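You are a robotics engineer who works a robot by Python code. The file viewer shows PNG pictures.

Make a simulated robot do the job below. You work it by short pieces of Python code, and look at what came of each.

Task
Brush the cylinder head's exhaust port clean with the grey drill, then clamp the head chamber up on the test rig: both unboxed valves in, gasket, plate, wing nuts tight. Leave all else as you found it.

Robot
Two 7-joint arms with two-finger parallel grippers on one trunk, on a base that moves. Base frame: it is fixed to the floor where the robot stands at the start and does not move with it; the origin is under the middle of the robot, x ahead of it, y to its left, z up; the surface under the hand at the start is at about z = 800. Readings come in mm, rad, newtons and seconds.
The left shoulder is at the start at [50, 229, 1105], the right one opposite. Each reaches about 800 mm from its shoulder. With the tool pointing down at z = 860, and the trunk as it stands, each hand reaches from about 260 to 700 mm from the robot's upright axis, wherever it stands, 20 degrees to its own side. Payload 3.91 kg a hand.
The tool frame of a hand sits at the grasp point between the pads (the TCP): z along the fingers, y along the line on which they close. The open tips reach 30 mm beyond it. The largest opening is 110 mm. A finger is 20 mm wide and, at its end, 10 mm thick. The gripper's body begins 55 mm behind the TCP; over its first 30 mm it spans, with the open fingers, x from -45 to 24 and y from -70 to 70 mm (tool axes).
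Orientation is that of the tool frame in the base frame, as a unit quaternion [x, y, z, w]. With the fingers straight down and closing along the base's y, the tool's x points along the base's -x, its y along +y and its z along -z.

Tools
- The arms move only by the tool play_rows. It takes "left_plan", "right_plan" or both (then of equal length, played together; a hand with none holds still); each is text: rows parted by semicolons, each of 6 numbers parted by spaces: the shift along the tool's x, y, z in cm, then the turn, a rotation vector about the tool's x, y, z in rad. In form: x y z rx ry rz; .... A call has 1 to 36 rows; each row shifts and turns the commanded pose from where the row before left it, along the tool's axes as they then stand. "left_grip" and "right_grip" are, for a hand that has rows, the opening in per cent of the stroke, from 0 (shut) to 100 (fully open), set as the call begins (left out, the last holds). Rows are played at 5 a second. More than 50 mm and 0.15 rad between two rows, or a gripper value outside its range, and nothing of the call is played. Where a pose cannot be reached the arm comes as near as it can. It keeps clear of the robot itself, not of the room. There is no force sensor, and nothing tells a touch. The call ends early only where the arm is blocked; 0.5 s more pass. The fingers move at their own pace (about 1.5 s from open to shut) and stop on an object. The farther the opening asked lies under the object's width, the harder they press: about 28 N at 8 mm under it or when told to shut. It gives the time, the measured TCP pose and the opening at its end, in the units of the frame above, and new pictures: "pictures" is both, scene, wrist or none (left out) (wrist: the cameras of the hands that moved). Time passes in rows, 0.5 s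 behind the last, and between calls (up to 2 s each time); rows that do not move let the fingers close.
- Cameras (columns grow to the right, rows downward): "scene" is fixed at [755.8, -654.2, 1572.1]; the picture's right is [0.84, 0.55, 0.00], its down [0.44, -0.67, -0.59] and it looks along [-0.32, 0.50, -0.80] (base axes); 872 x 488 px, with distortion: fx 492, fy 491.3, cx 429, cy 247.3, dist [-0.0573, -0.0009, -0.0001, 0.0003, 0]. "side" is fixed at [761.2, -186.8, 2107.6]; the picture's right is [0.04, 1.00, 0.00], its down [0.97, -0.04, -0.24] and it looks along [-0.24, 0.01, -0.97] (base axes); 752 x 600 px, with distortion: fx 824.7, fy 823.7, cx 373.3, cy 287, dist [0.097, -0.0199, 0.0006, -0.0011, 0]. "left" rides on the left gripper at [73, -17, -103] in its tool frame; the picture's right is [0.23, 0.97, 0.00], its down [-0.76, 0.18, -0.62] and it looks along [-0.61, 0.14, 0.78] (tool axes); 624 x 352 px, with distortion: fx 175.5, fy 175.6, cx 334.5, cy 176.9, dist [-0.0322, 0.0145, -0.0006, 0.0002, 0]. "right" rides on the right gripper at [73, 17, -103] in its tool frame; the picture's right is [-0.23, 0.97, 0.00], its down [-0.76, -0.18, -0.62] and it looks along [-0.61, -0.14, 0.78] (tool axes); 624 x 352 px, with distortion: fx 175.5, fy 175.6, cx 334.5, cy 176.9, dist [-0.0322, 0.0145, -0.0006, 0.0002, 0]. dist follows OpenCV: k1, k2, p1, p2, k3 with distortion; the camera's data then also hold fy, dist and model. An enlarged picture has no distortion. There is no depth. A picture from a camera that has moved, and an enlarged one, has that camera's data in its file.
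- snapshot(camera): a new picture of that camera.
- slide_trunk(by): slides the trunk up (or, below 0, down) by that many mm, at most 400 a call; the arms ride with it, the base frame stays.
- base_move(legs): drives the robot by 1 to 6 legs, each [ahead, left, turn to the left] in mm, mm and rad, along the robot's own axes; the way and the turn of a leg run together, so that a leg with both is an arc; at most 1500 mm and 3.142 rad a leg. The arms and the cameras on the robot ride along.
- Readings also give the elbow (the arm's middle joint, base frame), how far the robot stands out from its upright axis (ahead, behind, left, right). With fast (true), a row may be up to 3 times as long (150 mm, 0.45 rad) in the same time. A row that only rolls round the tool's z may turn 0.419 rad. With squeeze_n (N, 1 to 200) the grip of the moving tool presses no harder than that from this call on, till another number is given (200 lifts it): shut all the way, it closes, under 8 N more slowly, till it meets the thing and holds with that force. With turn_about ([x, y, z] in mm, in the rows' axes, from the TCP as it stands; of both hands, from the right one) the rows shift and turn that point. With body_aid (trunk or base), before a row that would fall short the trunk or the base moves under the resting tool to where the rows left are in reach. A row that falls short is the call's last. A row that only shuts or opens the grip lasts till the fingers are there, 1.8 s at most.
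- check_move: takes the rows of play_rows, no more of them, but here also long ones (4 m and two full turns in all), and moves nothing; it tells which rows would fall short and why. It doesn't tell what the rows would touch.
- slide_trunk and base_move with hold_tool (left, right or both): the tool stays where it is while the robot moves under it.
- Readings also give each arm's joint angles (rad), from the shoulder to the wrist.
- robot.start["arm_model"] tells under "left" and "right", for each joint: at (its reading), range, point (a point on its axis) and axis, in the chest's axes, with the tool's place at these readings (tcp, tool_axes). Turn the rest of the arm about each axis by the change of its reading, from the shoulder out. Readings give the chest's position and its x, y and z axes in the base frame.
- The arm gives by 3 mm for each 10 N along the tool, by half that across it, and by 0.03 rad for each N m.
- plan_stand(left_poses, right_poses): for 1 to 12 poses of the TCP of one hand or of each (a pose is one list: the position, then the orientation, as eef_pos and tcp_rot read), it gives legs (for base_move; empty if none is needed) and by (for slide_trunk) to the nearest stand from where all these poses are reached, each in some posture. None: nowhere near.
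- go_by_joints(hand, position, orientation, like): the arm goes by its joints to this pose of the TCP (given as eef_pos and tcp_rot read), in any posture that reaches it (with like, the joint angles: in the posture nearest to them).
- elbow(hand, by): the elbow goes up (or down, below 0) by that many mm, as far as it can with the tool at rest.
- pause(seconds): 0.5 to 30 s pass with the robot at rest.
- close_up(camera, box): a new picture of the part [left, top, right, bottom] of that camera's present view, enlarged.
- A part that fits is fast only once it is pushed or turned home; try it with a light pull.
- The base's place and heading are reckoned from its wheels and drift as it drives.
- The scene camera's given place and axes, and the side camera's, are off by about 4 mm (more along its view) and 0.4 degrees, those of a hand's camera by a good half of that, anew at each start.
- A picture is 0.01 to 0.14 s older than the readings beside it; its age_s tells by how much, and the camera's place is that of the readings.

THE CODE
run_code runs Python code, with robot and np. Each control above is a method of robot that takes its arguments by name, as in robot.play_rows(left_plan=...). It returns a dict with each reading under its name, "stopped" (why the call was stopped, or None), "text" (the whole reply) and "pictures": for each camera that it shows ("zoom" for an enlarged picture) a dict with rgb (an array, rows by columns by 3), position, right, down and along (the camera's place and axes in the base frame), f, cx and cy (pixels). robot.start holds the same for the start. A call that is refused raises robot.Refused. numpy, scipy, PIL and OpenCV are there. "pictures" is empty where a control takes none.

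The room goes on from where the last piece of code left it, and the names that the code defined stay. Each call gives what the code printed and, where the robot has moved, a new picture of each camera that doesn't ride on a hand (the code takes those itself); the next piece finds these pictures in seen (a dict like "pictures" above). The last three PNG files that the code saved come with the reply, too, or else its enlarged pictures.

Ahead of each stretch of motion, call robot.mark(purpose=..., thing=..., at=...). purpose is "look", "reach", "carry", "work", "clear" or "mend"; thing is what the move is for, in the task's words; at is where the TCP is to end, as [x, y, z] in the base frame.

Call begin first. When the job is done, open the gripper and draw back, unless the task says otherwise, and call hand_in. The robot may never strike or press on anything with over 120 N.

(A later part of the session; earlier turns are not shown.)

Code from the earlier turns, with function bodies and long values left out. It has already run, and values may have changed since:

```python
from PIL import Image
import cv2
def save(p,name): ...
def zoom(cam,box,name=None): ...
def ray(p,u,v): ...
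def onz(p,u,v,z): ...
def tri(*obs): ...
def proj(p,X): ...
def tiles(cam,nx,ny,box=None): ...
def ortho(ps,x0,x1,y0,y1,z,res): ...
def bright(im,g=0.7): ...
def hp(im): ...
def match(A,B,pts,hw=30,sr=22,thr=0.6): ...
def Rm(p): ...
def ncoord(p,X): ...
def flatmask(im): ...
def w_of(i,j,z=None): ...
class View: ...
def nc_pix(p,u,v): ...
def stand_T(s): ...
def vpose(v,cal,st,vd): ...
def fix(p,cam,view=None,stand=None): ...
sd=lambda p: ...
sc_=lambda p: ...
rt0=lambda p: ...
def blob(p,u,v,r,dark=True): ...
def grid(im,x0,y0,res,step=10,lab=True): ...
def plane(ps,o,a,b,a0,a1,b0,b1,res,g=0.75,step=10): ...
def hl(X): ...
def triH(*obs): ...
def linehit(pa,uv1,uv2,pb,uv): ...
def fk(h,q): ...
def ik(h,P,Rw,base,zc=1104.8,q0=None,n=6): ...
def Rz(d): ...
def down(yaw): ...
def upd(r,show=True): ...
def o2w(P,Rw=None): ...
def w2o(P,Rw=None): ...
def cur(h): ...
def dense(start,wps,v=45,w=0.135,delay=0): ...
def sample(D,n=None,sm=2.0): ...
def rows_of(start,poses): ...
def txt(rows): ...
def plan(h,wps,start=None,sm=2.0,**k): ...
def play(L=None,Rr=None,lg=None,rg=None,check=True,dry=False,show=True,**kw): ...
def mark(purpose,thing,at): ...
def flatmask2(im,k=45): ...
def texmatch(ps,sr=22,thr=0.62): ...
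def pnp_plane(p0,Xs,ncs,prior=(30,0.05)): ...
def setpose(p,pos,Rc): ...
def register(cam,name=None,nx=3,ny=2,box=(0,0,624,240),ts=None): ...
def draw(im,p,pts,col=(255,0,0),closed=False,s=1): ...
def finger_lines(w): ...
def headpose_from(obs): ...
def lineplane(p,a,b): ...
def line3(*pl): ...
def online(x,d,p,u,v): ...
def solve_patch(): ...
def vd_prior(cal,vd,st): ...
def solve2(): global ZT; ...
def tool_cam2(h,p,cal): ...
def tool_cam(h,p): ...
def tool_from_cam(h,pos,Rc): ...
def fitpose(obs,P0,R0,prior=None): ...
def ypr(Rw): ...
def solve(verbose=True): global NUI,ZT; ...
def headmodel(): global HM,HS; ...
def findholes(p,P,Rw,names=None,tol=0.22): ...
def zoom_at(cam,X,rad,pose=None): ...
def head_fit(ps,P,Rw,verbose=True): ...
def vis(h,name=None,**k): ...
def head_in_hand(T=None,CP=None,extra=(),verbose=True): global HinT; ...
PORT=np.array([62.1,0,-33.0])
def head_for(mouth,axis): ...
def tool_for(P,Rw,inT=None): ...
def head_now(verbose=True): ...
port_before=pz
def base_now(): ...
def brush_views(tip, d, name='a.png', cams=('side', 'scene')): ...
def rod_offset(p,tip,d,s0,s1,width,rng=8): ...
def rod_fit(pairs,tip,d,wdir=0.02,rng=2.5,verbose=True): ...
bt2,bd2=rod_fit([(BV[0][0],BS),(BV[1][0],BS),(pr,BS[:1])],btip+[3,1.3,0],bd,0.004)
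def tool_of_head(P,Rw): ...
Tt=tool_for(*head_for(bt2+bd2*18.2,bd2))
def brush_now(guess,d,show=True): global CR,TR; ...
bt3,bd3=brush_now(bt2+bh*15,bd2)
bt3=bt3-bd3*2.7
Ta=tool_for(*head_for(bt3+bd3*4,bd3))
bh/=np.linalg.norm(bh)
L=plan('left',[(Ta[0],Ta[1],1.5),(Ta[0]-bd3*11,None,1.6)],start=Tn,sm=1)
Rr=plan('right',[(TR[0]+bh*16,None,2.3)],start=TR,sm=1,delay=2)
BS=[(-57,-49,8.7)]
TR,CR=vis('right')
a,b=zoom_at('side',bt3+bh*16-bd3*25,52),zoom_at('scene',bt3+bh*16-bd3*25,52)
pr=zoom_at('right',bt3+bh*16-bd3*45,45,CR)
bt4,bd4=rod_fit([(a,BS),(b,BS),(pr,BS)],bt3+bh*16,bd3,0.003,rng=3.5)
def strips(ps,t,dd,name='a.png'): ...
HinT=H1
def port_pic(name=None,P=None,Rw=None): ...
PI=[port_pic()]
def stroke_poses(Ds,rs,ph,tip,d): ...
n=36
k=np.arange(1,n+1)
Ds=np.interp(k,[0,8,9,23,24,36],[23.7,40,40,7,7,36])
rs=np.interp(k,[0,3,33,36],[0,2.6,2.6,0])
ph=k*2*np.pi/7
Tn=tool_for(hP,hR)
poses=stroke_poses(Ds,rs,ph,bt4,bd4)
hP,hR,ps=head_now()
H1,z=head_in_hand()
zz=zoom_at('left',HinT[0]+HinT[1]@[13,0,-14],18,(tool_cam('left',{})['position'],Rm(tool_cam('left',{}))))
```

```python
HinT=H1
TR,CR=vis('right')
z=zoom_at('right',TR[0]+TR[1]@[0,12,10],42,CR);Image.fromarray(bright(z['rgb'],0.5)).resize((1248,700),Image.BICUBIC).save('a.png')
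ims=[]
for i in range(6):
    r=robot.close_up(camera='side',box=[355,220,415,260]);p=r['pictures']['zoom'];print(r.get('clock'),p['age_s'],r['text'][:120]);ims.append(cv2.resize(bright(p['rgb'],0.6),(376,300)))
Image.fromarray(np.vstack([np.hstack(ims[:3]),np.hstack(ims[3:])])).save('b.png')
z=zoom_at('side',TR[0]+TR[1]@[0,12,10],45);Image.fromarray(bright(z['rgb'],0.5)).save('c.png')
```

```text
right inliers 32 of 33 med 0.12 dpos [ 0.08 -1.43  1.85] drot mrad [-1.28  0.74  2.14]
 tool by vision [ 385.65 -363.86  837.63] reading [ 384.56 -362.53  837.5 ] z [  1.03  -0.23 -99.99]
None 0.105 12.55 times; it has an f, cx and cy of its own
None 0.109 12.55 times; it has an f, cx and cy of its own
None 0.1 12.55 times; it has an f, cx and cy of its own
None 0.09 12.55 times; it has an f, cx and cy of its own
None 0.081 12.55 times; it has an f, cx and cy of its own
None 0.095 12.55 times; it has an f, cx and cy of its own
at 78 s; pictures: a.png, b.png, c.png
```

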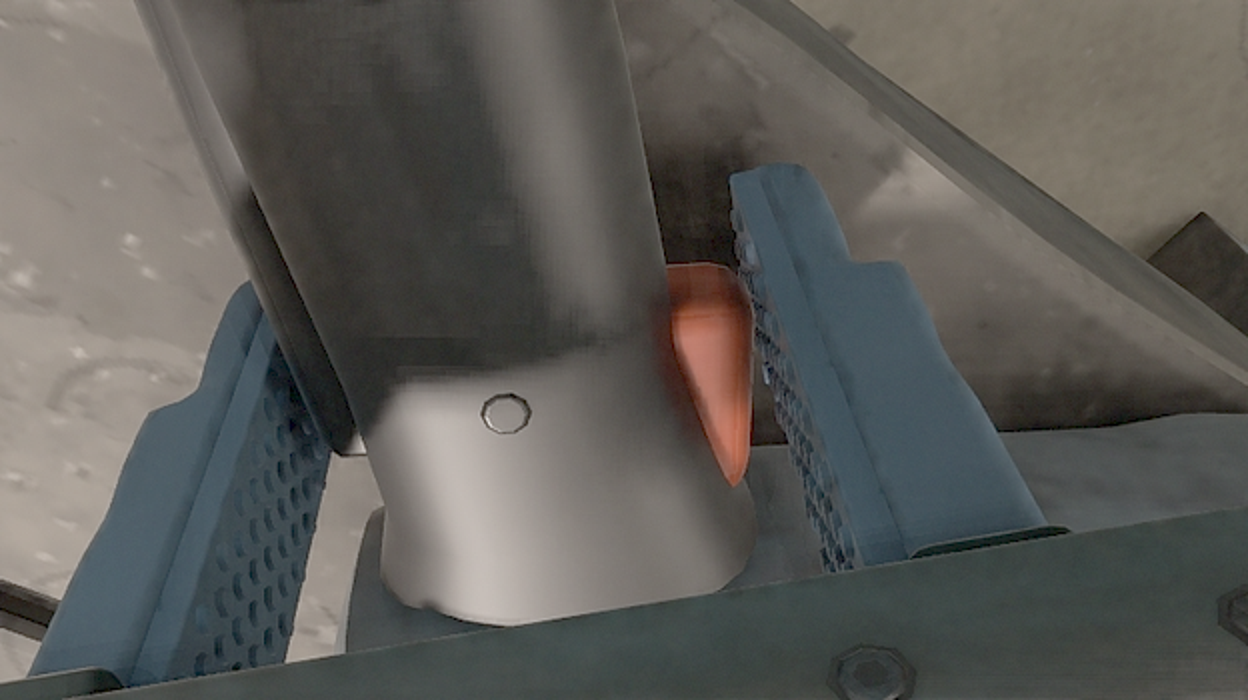

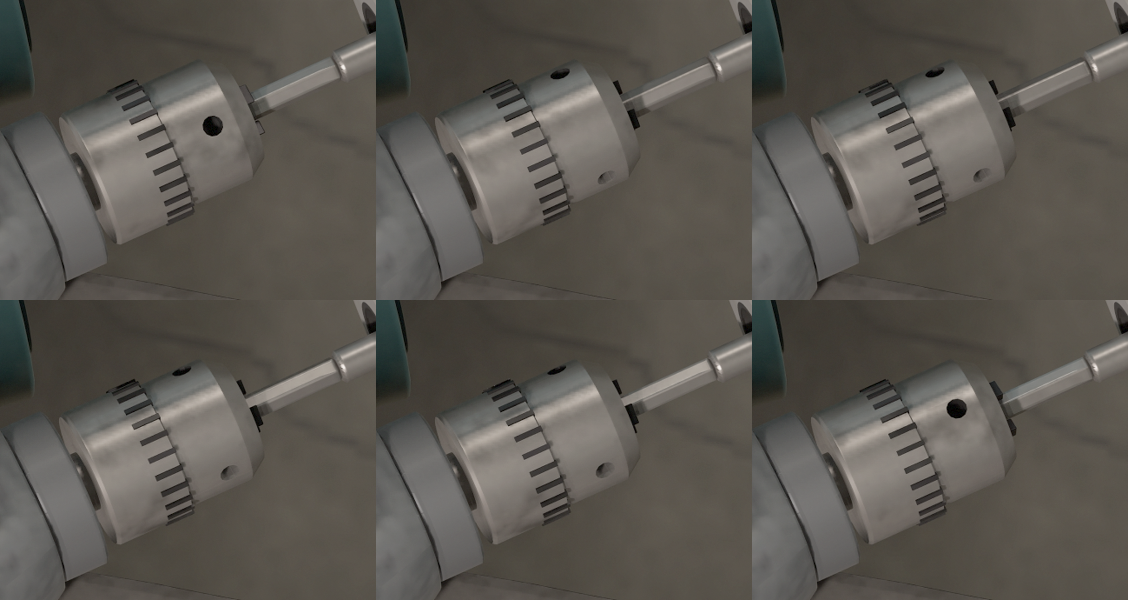

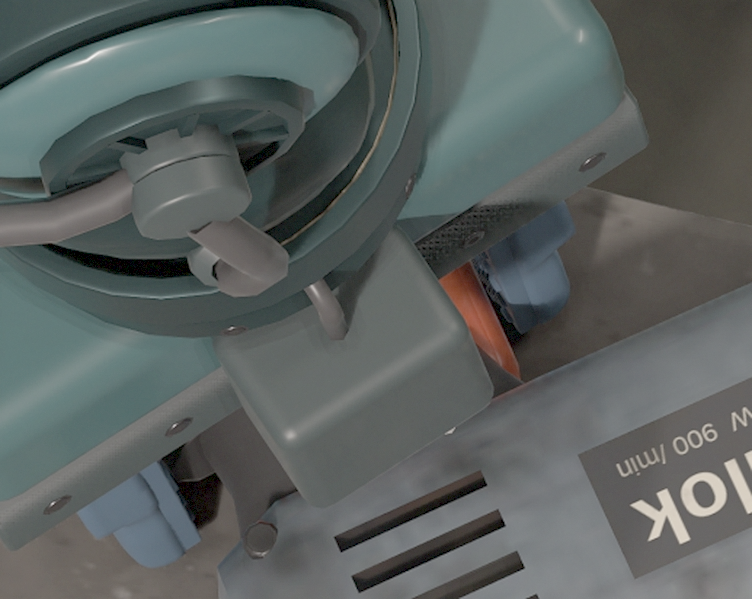

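```python
hP,hR,ps=head_now(False)
PI.append(port_pic())
n=30;k=np.arange(1,n+1)
Ds=np.interp(k,[0,30],[34.7,14]);rs=np.interp(k,[0,3,30],[0,4.5,4.5]);ph=k*2*np.pi/10+np.pi
Tn=tool_for(hP,hR);poses=stroke_poses(Ds,rs,ph,bt4,bd4)
mark('work','exhaust port',poses[-1][0])
r=play(rows_of(Tn,poses))
hP,hR,ps=head_now();print('old tip in head',hR.T@(bt4-hP))
PI.append(port_pic());Image.fromarray(np.hstack(PI[-2:])).save('b.png')
def brush_meas(t,d):
    global TR,CR
    TR,CR=vis('right')
    a,b=zoom_at('side',t-d*25,52),zoom_at('scene',t-d*25,52);pr=zoom_at('right',t-d*45,45,CR)
    t2,d2=rod_fit([(a,BS),(b,BS),(pr,BS)],t,d,0.003,rng=3.5);strips((a,b,pr),t2,d2)
    print(t2,d2,'tip in head',hR.T@(t2-hP),'dir',hR.T@d2*100);return t2,d2
bt5,bd5=brush_meas(bt4,bd4)
H1,z=head_in_hand()
```

```text
t 87.7 stopped: None
  left [303.94 -26.04 869.8 ] yaw -67.0 z [   0.16    0.61 -100.  ] w 91.7 q [ 1.02  1.51 -1.19  2.27  1.42 -1.46 -0.57]
  right [ 384.66 -362.43  837.6 ] yaw 32.1 z [  1.02   0.08 -99.99] w 57.1 q [ 1.62  0.24 -1.9   1.94  1.5  -1.26  1.3 ]
head [304.05 -28.35 865.19] [-66.99   0.26  -0.99] [(0, 'h3', np.float64(0.03)), (0, 'h4', np.float64(0.01)), (0, 's1', np.float64(0.06)), (0, 's2', np.float64(0.04)), (1, 'h2', np.float64(0.01)), (1, 'h3', np.float64(0.02)), (1, 'h4', np.float64(0.04)), (1, 's1', np.float64(0.02)), (1, 's2', np.float64(0.03)), (1, 's3', np.float64(0.01)), (1, 's4', np.float64(0.03))]
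 vs reading [-0.51 -0.89 -0.82] [-0.18 -0.05 -0.02]
old tip in head [ 48.32   4.5  -33.81]
right inliers 31 of 33 med 0.10 dpos [ 0.14 -1.43  1.84] drot mrad [-1.07  0.71  2.25]
 tool by vision [ 385.71 -363.82  837.66] reading [ 384.66 -362.43  837.6 ] z [  1.06  -0.17 -99.99]
  seg -53.0 off -0.45 w 9.00 [-0.89 -0.38  0.27]
  seg -53.0 off 1.30 w 8.20 [-0.9  -0.38  0.22]
  seg -53.0 off -1.32 w 8.95 [-0.6  -0.24 -0.77]
  resid [ 0.9  -0.92  0.05  0.   -0.  ]
[326.93 -70.51 832.21] [-0.39  0.92  0.02] tip in head [ 48.32   4.5  -32.14] dir [-100.      0.35    0.04]
in-hand change [-0.05 -0.02 -0.03] [ 0.02  0.04 -0.03] 5
at 94 s; pictures: scene, side, b.png, a.png
```

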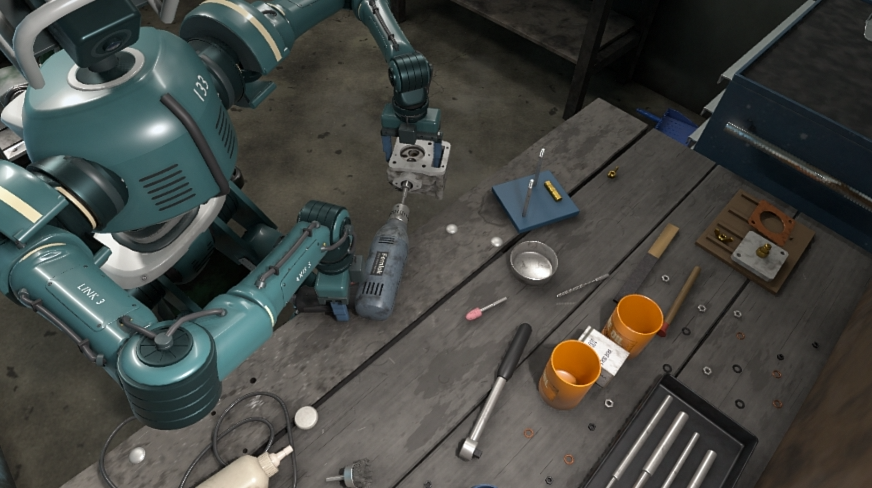

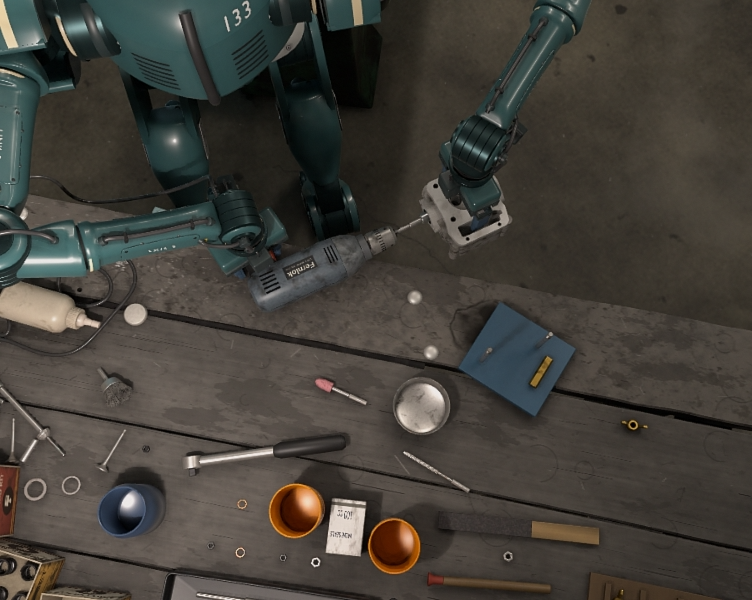

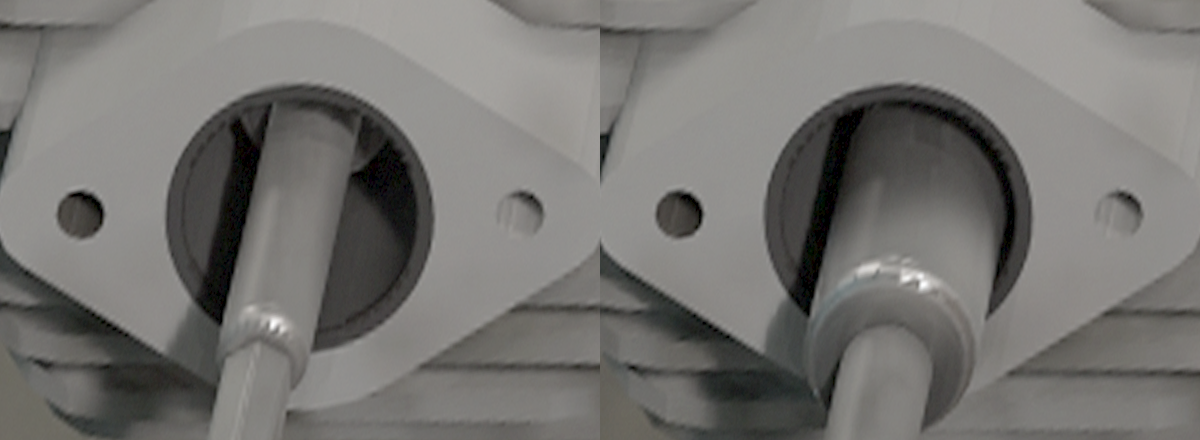

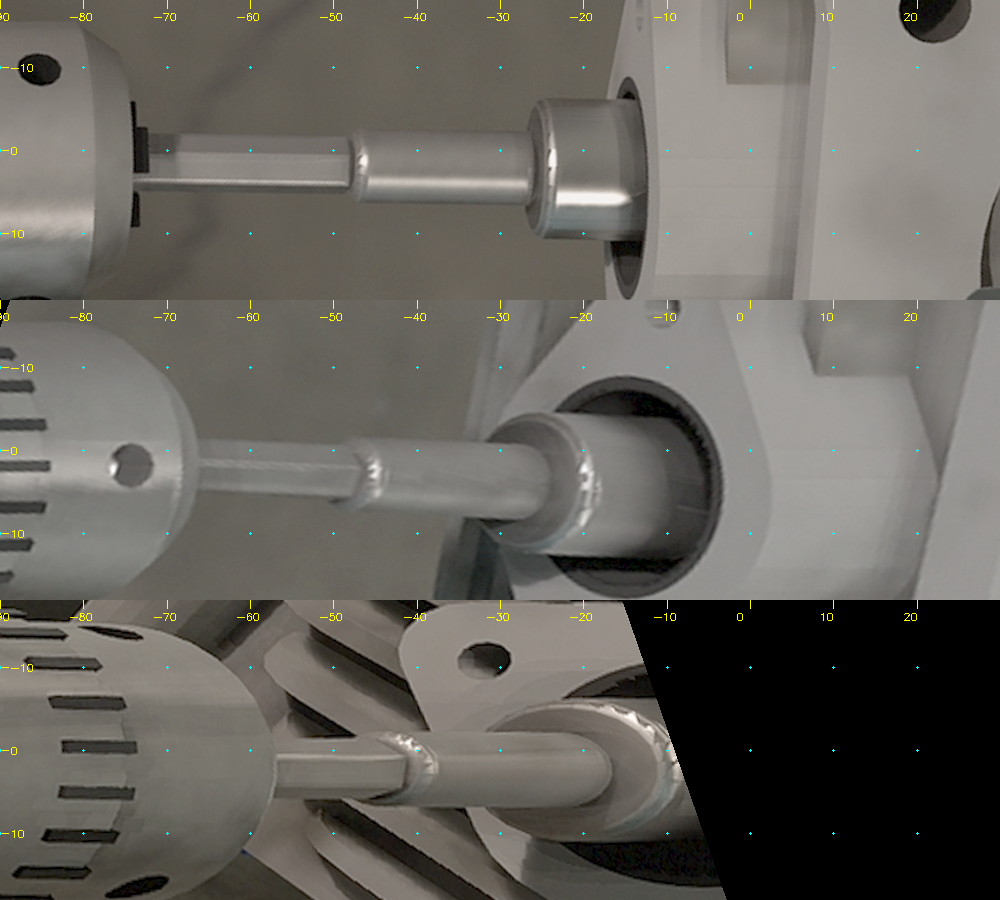

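```python
HinT=H1
nside=np.array([-0.89,-0.38,0.27])
bt5=bt4+hR[:,1]*(-1.6);bd5=bd4
Tn=tool_for(hP,hR)
T1=tool_for(*head_for(bt5-bd5*17,bd5));T2=tool_for(*head_for(bt5-bd5*37,bd5))
bh=bd5*[1,1,0];bh/=np.linalg.norm(bh)
L=plan('left',[(T1[0],T1[1],2),(T2[0],None,2.5)],start=Tn,sm=1)
Rr=plan('right',[(TR[0]+bh*7,None,1.2)],start=TR,sm=1,delay=4)
mark('mend','brush in the drill',T2[0])
play(L,Rr)
def quick(t,d,name='a.png'):
    global hP,hR
    T=cur('left');P=T[0]+T[1]@HinT[0];Rw=T[1]@HinT[1]
    a=zoom_at('side',P+Rw@[45,10,-10],85);b=zoom_at('scene',P+Rw@[35,10,-10],75)
    hP,hR=head_fit([a,b],P,Rw,False);print('head',hP,ypr(hR),'tip in head',hR.T@(t-hP))
    ims=[]
    for p in(a,b):
        o=hP+hR@PORT;dd=-hR[:,0];n=np.cross(dd,o-p['position']);n/=np.linalg.norm(n);ims.append(plane([p],o,n,dd,-22,22,-90,20,0.1,g=0.55,step=5))
    Image.fromarray(np.vstack(ims)).save(name);return a,b
quick(bt5+bh*7,bd5)
```

```text
t 96.7 stopped: None
  left [315.14 -46.34 866.9 ] yaw -67.4 z [  -0.11    0.55 -100.  ] w 91.7 q [ 1.02  1.42 -1.19  2.27  1.4  -1.5  -0.5 ]
  right [ 384.26 -358.73  836.8 ] yaw 32.2 z [  0.99  -0.55 -99.99] w 57.1 q [ 1.62  0.23 -1.89  1.93  1.5  -1.27  1.31]
head [315.53 -48.15 863.2 ] [-67.35   0.32  -1.07] tip in head [ 18.64   0.24 -32.3 ]
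at 97 s; pictures: scene, side, a.png
```

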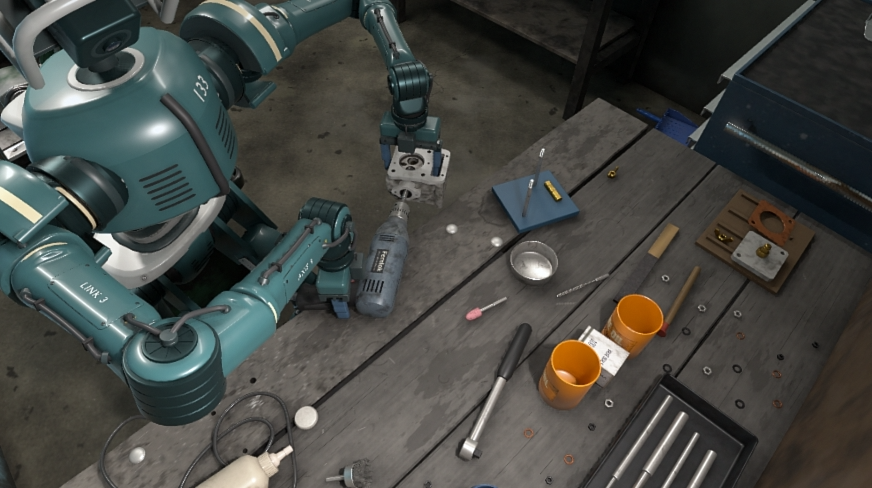

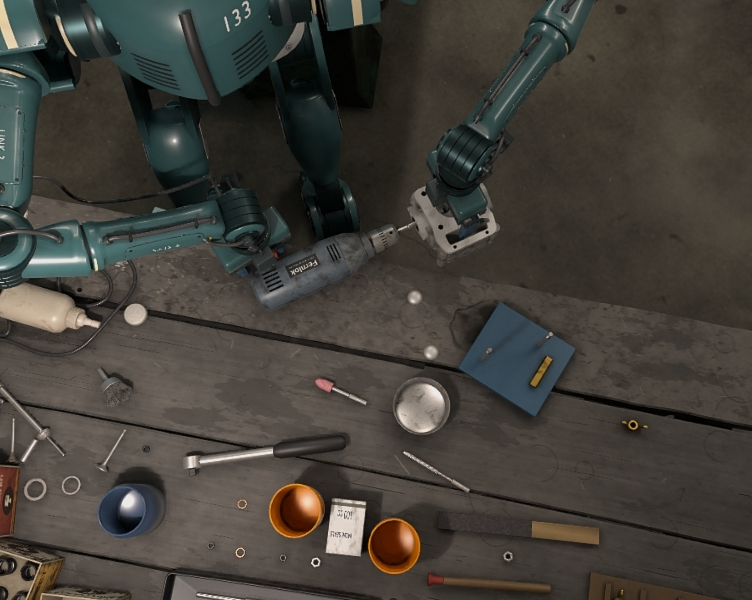

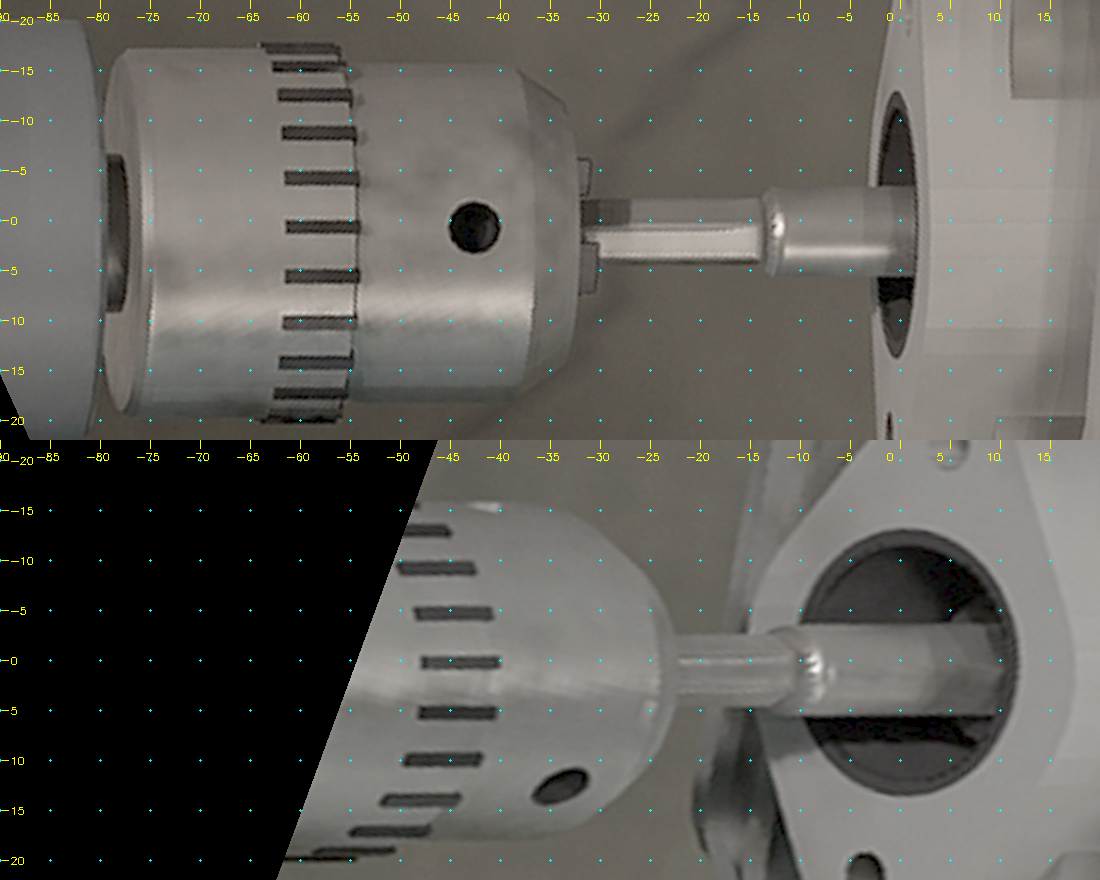

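```python
TRc=cur('right')
mark('mend','brush in the drill',TRc[0]+bh*11)
play(Rr=plan('right',[(TRc[0]+bh*11+hR[:,1]*0.8,None,1.6)],sm=1))
a,b=quick(bt5+bh*18,bd5)
H1,z=head_in_hand()
```

```text
t 99.2 stopped: None
  left [314.14 -43.94 865.6 ] yaw -67.2 z [ -0.89   1.55 -99.98] w 91.7 q [ 1.02  1.42 -1.19  2.27  1.4  -1.51 -0.5 ]
  right [ 380.86 -349.93  836.  ] yaw 31.9 z [  0.96  -1.18 -99.99] w 57.0 q [ 1.61  0.19 -1.89  1.9   1.5  -1.28  1.32]
head [314.62 -45.51 862.05] [-67.19   0.74  -1.76] tip in head [ 10.84   0.06 -31.16]
in-hand change [-0.02  0.    0.02] [-0.02  0.03 -0.02] 5
at 101 s; pictures: scene, side, a.png
```

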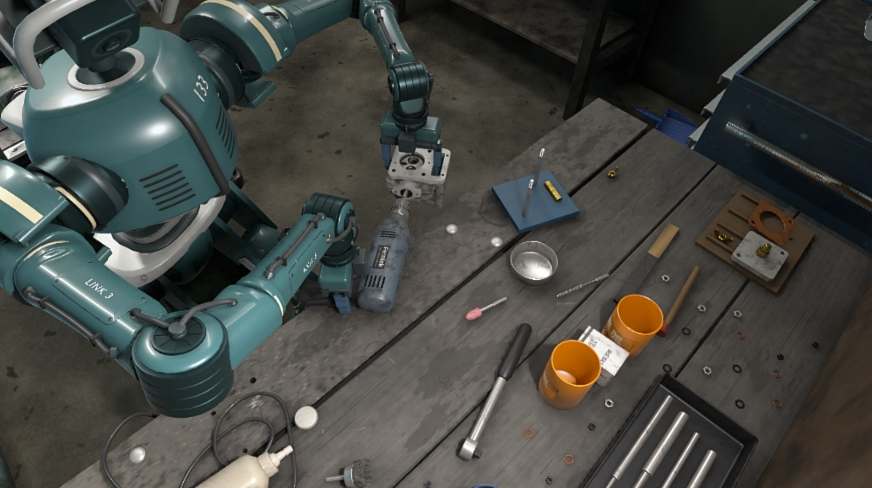

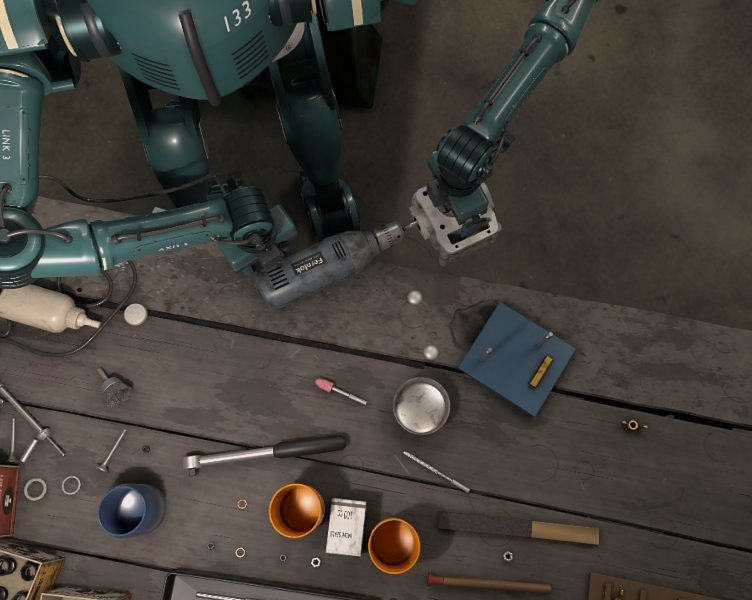

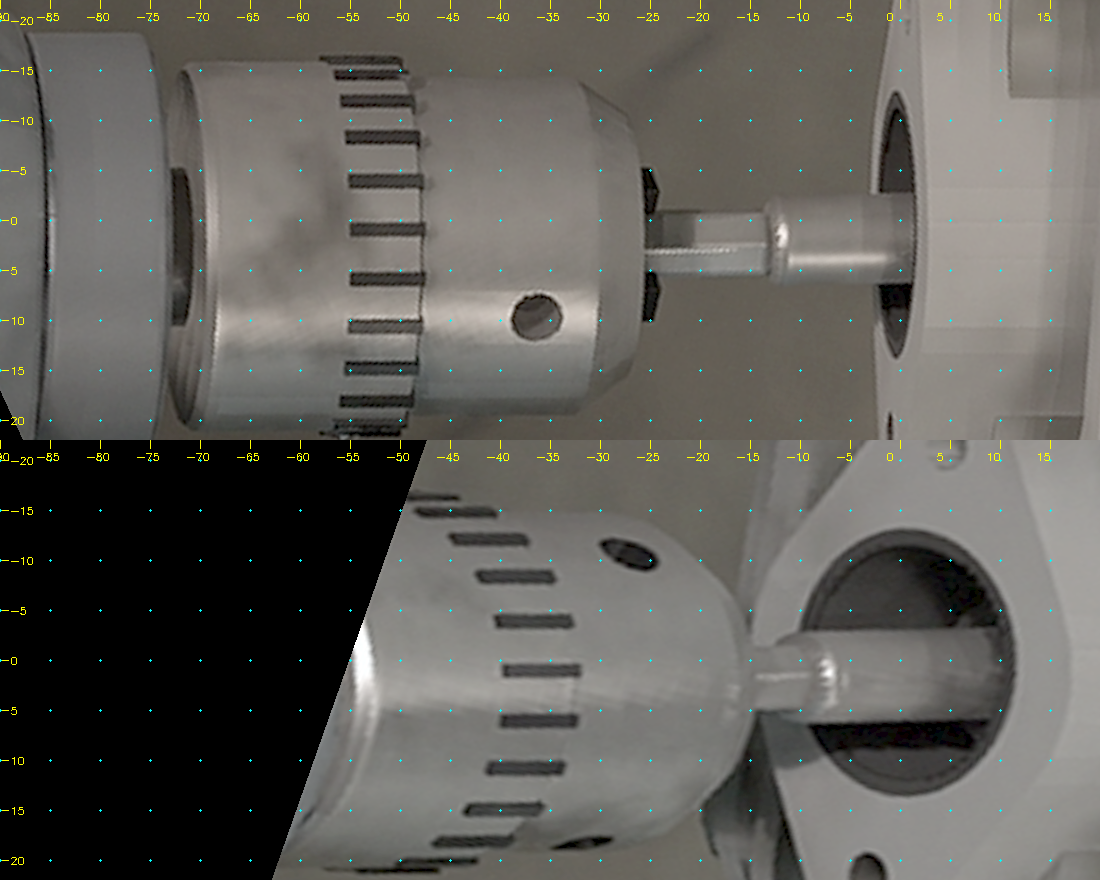

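```python
HinT=H1
P0,R0=np.array([302.07,-25.33,862.33]),Rz(-66.82)
im0=plane([port_before],np.array([326.42,-81.75,828.13]),-hR[:,2],hR[:,1],-22,22,-30,30,0.1,g=0.55,step=0)
imn=plane([b],hP+hR@PORT,-hR[:,2],hR[:,1],-22,22,-30,30,0.1,g=0.55,step=0)
allp=[im0]+PI+[imn]
def at(im,y,z,r=4): 
    v=im[int(220-z*10)-r:int(220-z*10)+r+1,int(300+y*10)-r:int(300+y*10)+r+1].astype(float).mean()
    return 255*(v/255)**(1/0.55)
for im in allp:
    fl=at(im,0,16.5);print('flange %.1f'%fl,'ring',[round(at(im,12.4*np.cos(a),12.4*np.sin(a),2)/fl,3) for a in np.radians([0,45,90,135,180,300])],'floor',round(at(im,-9.5,1)/fl,3),round(at(im,8,-5)/fl,3))
Image.fromarray(np.vstack([np.hstack(allp[:3]),np.hstack(allp[3:6])])).save('a.png')
```

```text
flange 92.8 ring [np.float64(0.245), np.float64(0.063), np.float64(0.097), np.float64(0.151), np.float64(0.258), np.float64(0.246)] floor 0.246 0.154
flange 93.1 ring [np.float64(0.239), np.float64(0.175), np.float64(0.213), np.float64(0.169), np.float64(0.214), np.float64(0.211)] floor 0.362 0.132
flange 94.8 ring [np.float64(0.237), np.float64(0.233), np.float64(0.244), np.float64(0.204), np.float64(0.256), np.float64(0.244)] floor 0.263 0.162
flange 94.5 ring [np.float64(0.242), np.float64(0.195), np.float64(0.219), np.float64(0.183), np.float64(0.263), np.float64(0.235)] floor 0.262 0.166
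flange 93.9 ring [np.float64(0.238), np.float64(0.21), np.float64(0.223), np.float64(0.177), np.float64(0.255), np.float64(0.639)] floor 0.24 0.871
flange 93.9 ring [np.float64(0.247), np.float64(0.147), np.float64(0.24), np.float64(0.155), np.float64(0.254), np.float64(0.209)] floor 0.233 0.152
at 101 s; pictures: a.png
```

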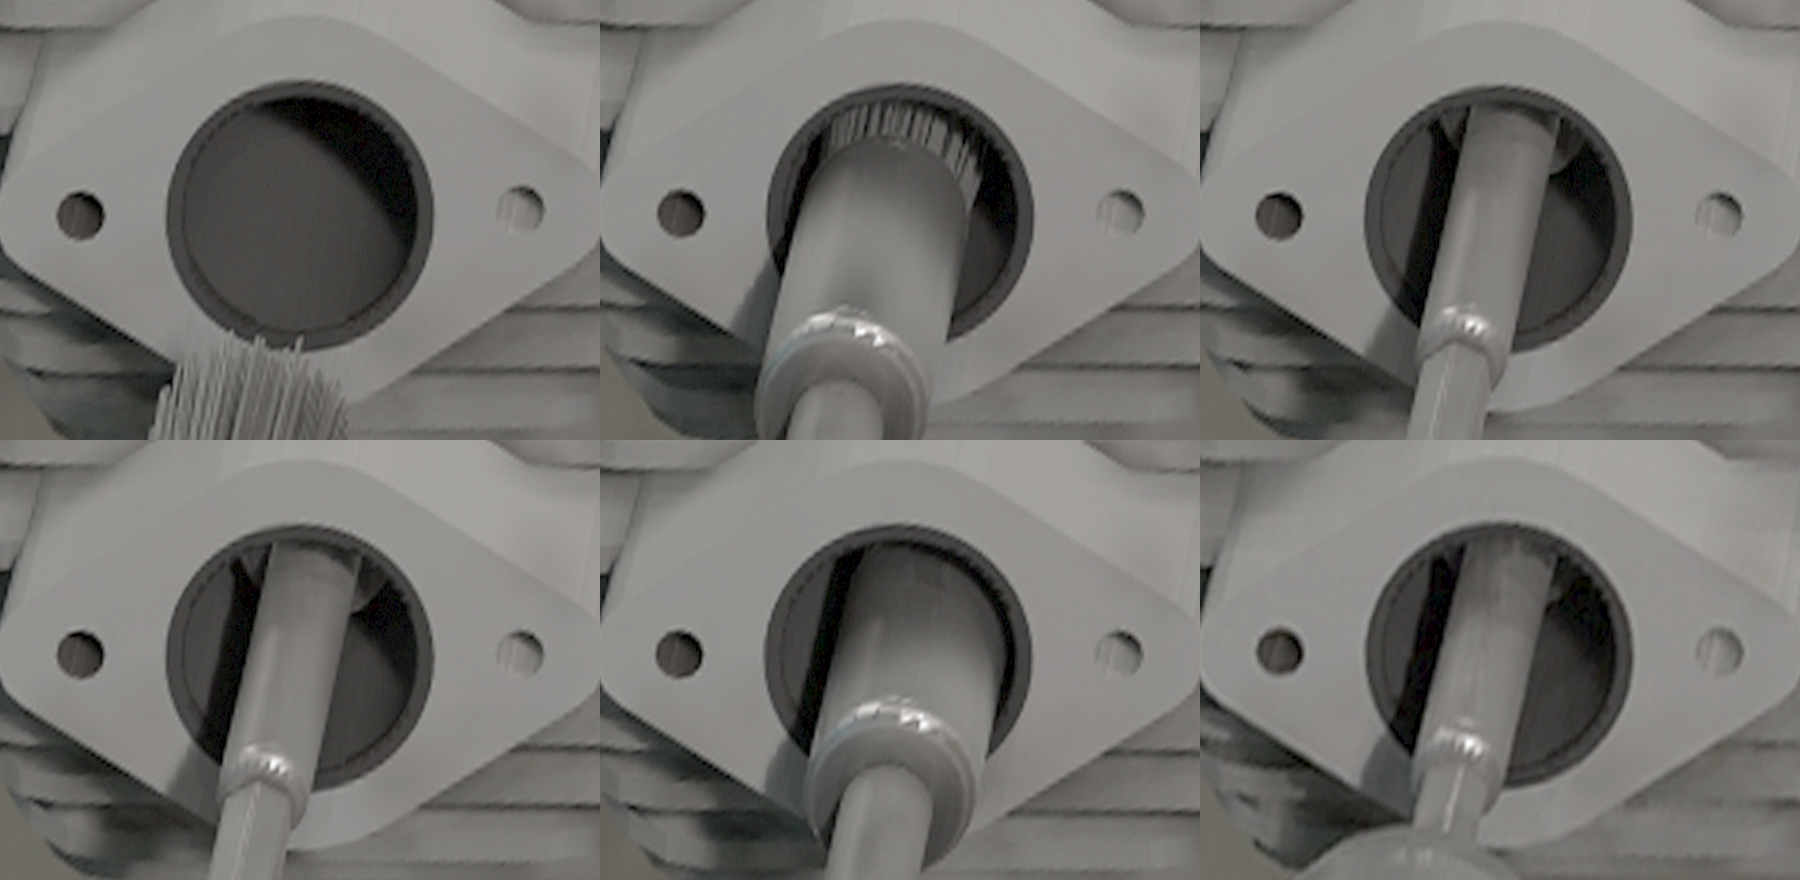

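```python
TRc=cur('right');TLc=cur('left')
Rr=plan('right',[(TRc[0]-bh*17,None,2.5)],sm=1)
L=plan('left',[(TLc[0]+hR@[-2,-1,0.5],None,1),(TLc[0]+hR@[-20,-1,0.5]+[0,0,-0.3],None,2.5)],sm=1,delay=2)
mark('work','exhaust port',TLc[0]+hR@[-20,-1,0.5])
play(L,Rr)
a,b=quick(bt5,bd5)
LC=(tool_cam('left',{})['position'],Rm(tool_cam('left',{})))
def inner_pic(name):
    zz=zoom_at('left',HinT[0]+HinT[1]@[13,0,-14],13,LC);Image.fromarray(bright(zz['rgb'],0.4)).save(name);return zz
inner_pic('b.png')
```

```text
t 104.5 stopped: None
  left [306.64 -28.44 867.2 ] yaw -67.4 z [  -0.17    0.11 -100.  ] w 91.7 q [ 1.01  1.49 -1.19  2.26  1.42 -1.47 -0.56]
  right [ 385.56 -358.83  837.6 ] yaw 32.2 z [   0.88   -0.16 -100.  ] w 57.4 q [ 1.62  0.23 -1.89  1.93  1.5  -1.27  1.3 ]
head [307.15 -30.96 863.55] [-67.48   0.52  -0.89] tip in head [ 44.67   1.61 -32.22]
at 106 s; pictures: scene, side, a.png, b.png
```

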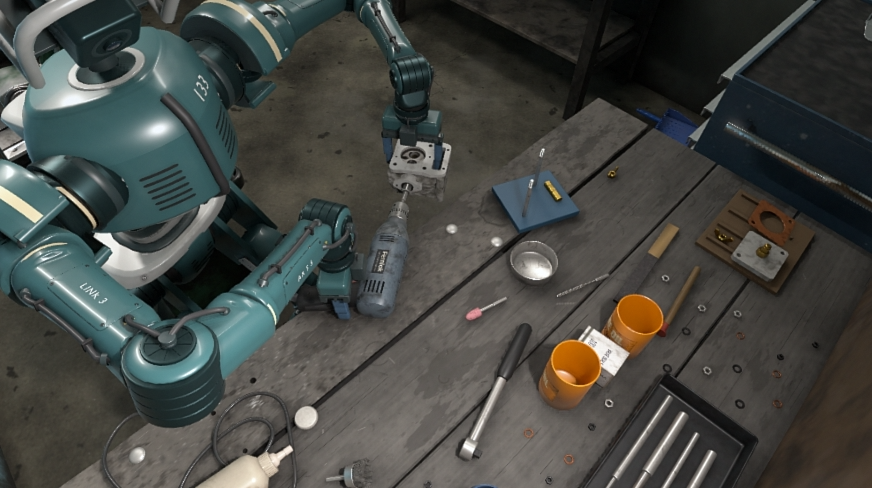

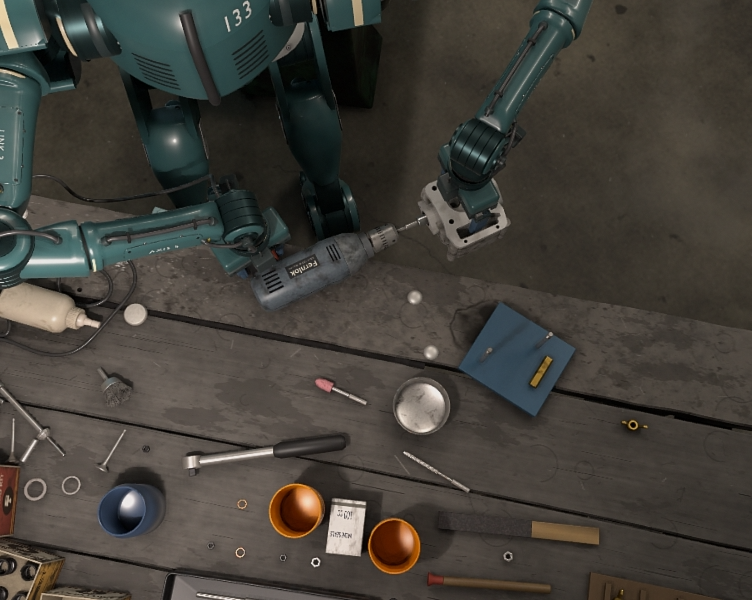

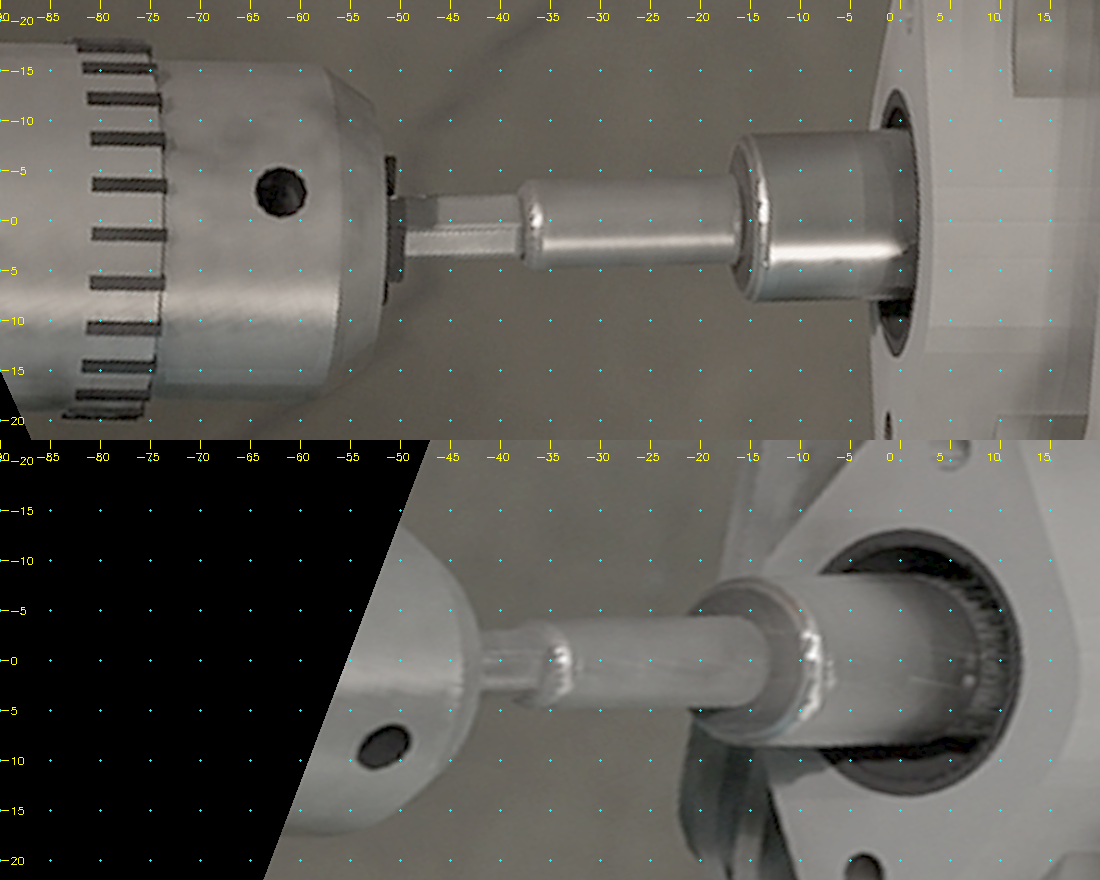

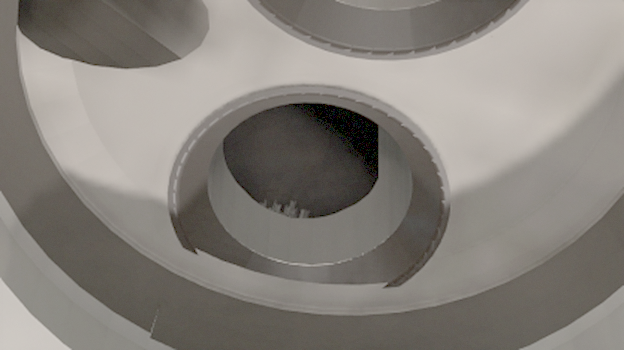

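```python
TLc=cur('left')
pts=[(0,0,5),(-10,0,5),(14,0,5),(-4,0,5)]
L=plan('left',[(TLc[0]+hR@np.array(p,float),None,1.7) for p in pts],sm=1)
print(len(L))
mark('work','exhaust port',TLc[0]+hR@np.array(pts[-1],float))
play(L)
a,b=quick(bt5,bd5)
ims=[]
for i in range(4):
    p=zoom_at('side',hP+hR@(PORT+[42,0,0]),32);ims.append(cv2.resize(bright(p['rgb'],0.6),(501,400)))
Image.fromarray(np.vstack([np.hstack(ims[:2]),np.hstack(ims[2:])])).save('c.png')
inner_pic('b.png')
```

```text
35
t 114.5 stopped: None
  left [305.24 -24.04 873.9 ] yaw -67.4 z [  -0.06    0.28 -100.  ] w 91.7 q [ 1.01  1.5  -1.16  2.26  1.44 -1.48 -0.58]
  right [ 386.36 -358.63  836.7 ] yaw 32.3 z [  1.13  -0.3  -99.99] w 57.4 q [ 1.62  0.23 -1.89  1.93  1.49 -1.27  1.3 ]
head [306.4  -28.06 869.19] [-67.47   0.85  -2.25] tip in head [ 48.64   1.05 -36.64]
at 118 s; pictures: scene, side, a.png, c.png, b.png
```

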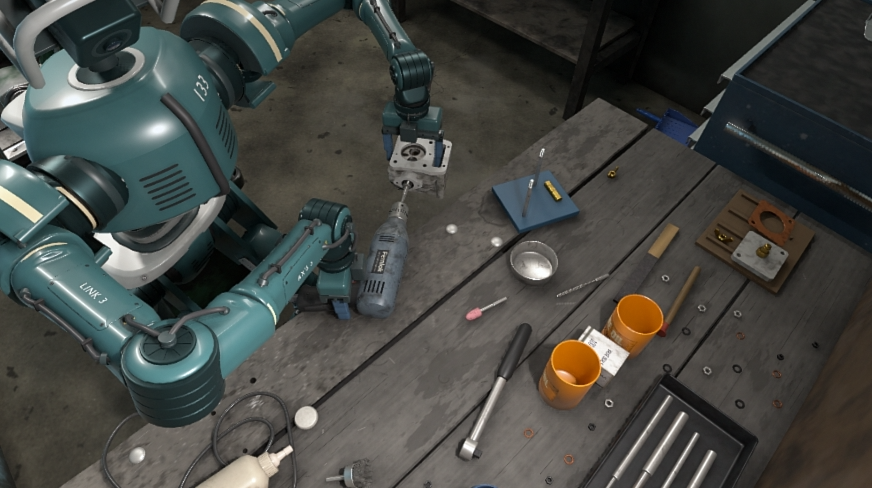

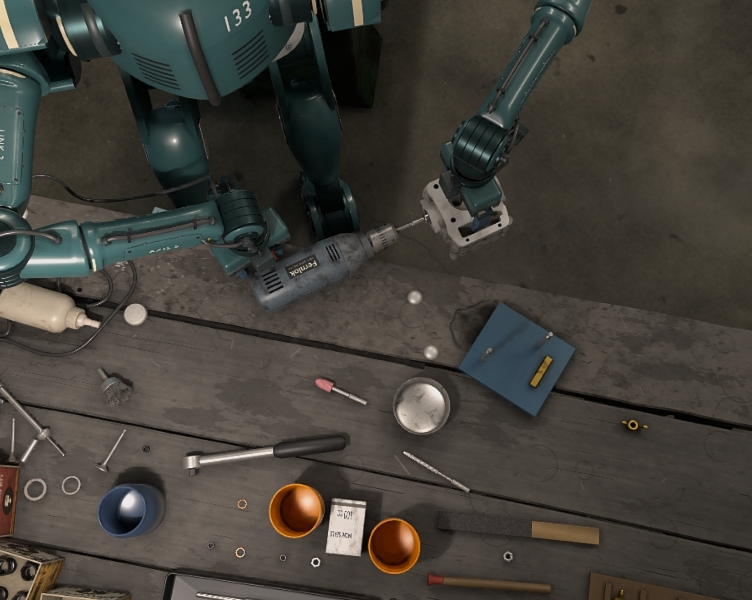

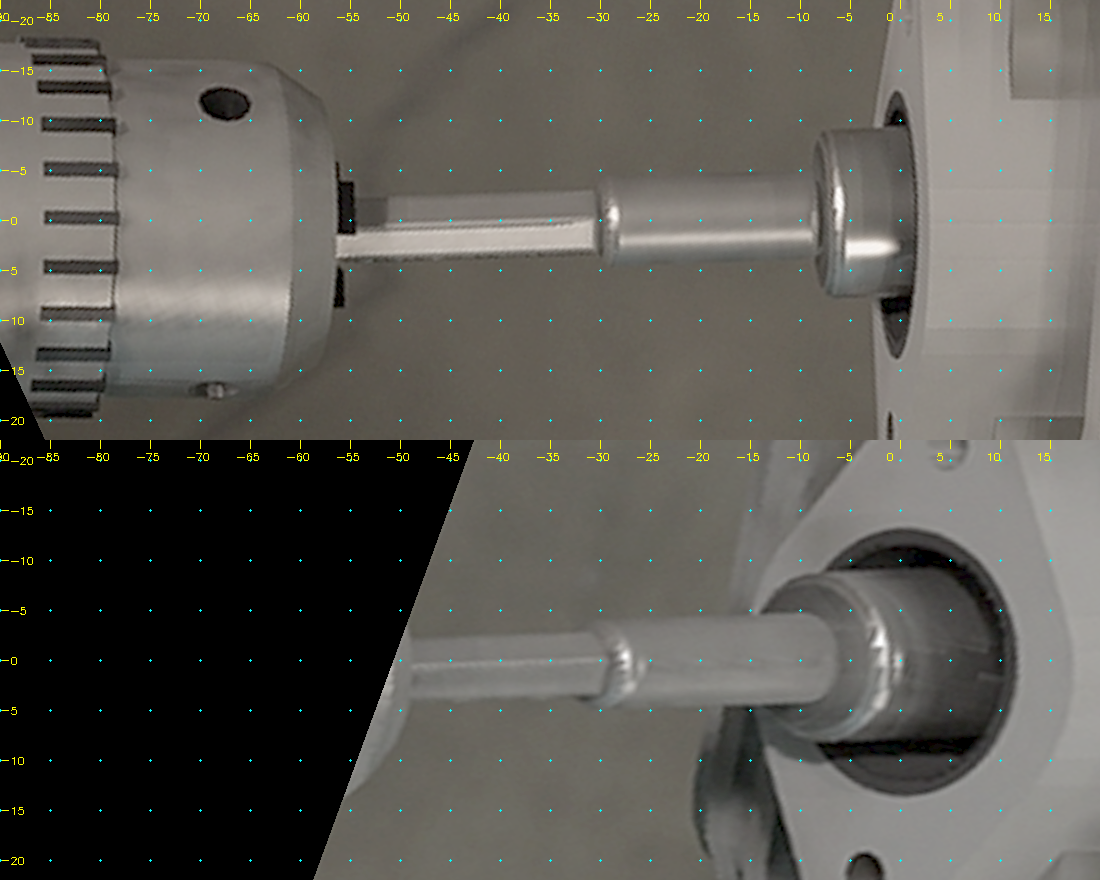

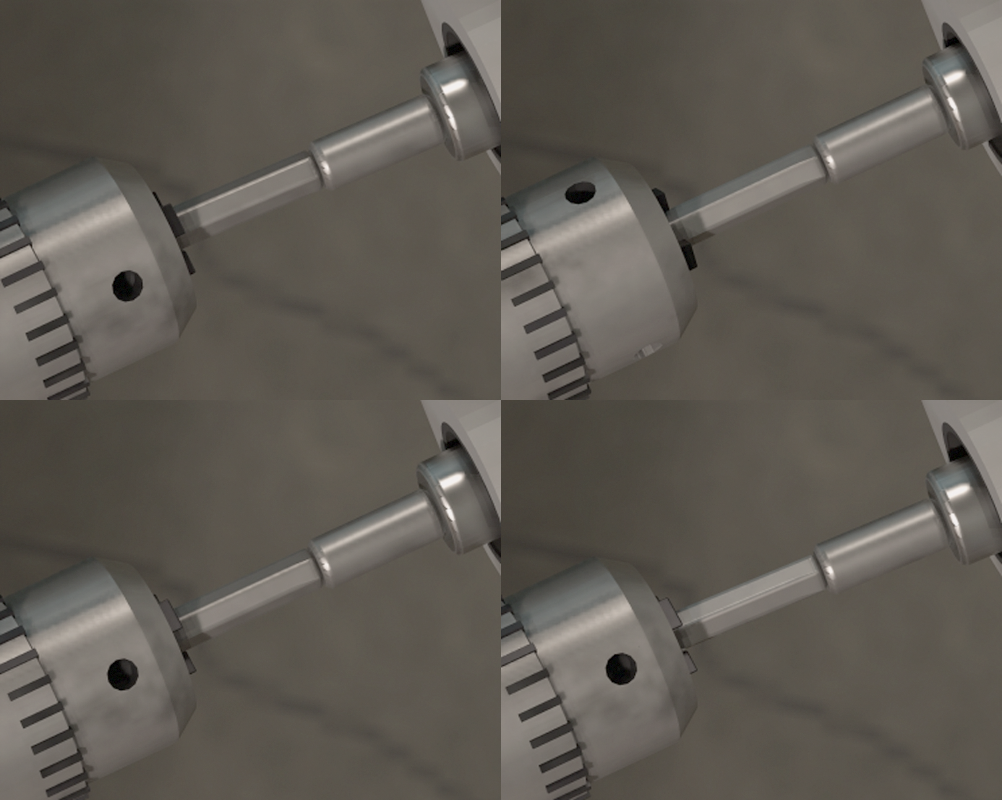

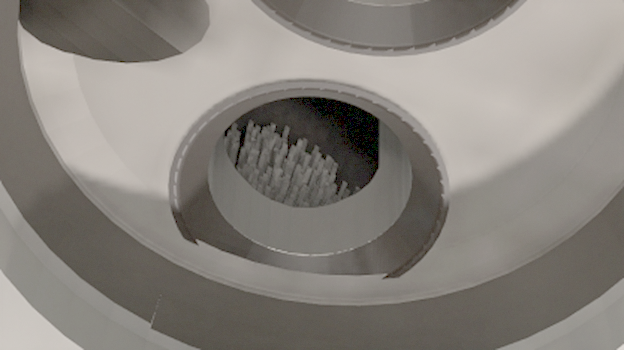

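```python
H1,z=head_in_hand();HinT=H1
AX0=bt5-hR[:,1]*1.3;AXD=bd5      # a point on the drill's axis, and its direction
def along(X): return (X-AX0)@AXD
mouth=hP+hR@PORT;s_now=along(mouth);print('mouth s',s_now)
def tool_at(s,dy=0,dz=0):
    P,Rw=head_for(AX0+AXD*s,AXD);return tool_for(P+Rw@[0,dy,dz],Rw)
Tn=tool_for(hP,hR)
T1=tool_at(s_now-4);T2=tool_at(s_now-24,0,0.8)
L=plan('left',[(T1[0],T1[1],2),(T2[0],None,2.5)],start=Tn,sm=1)
TRc=cur('right')
Rr=plan('right',[(TRc[0]+bh*17,None,1.7)],sm=1,delay=4)
mark('mend','brush in the drill',T2[0])
play(L,Rr)
a,b=quick(bt5,bd5);print('mouth s',along(hP+hR@PORT),'commanded',s_now-24,'drill moved',(cur('right')[0]-TRc[0])@bh)
H1,z=head_in_hand()
```

```text
in-hand change [-0.38 -0.01  0.59] [-0.01  1.67  0.14] 7
mouth s -13.544494436115466
t 124.5 stopped: None
  left [313.34 -43.04 868.2 ] yaw -66.7 z [  -0.27   -0.78 -100.  ] w 91.7 q [ 1.    1.44 -1.16  2.27  1.42 -1.49 -0.51]
  right [ 381.86 -348.23  836.6 ] yaw 31.8 z [  1.02  -1.37 -99.99] w 57.4 q [ 1.61  0.19 -1.88  1.9   1.5  -1.29  1.32]
head [314.14 -45.96 862.95] [-66.7    1.29  -2.62] tip in head [ 29.18   0.53 -30.96]
mouth s -32.84292359232711 commanded -37.544494436115464 drill moved 11.331209020562417
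in-hand change [1.13 0.01 0.87] [ 0.03  1.11 -0.15] 7
at 127 s; pictures: scene, side, a.png
```

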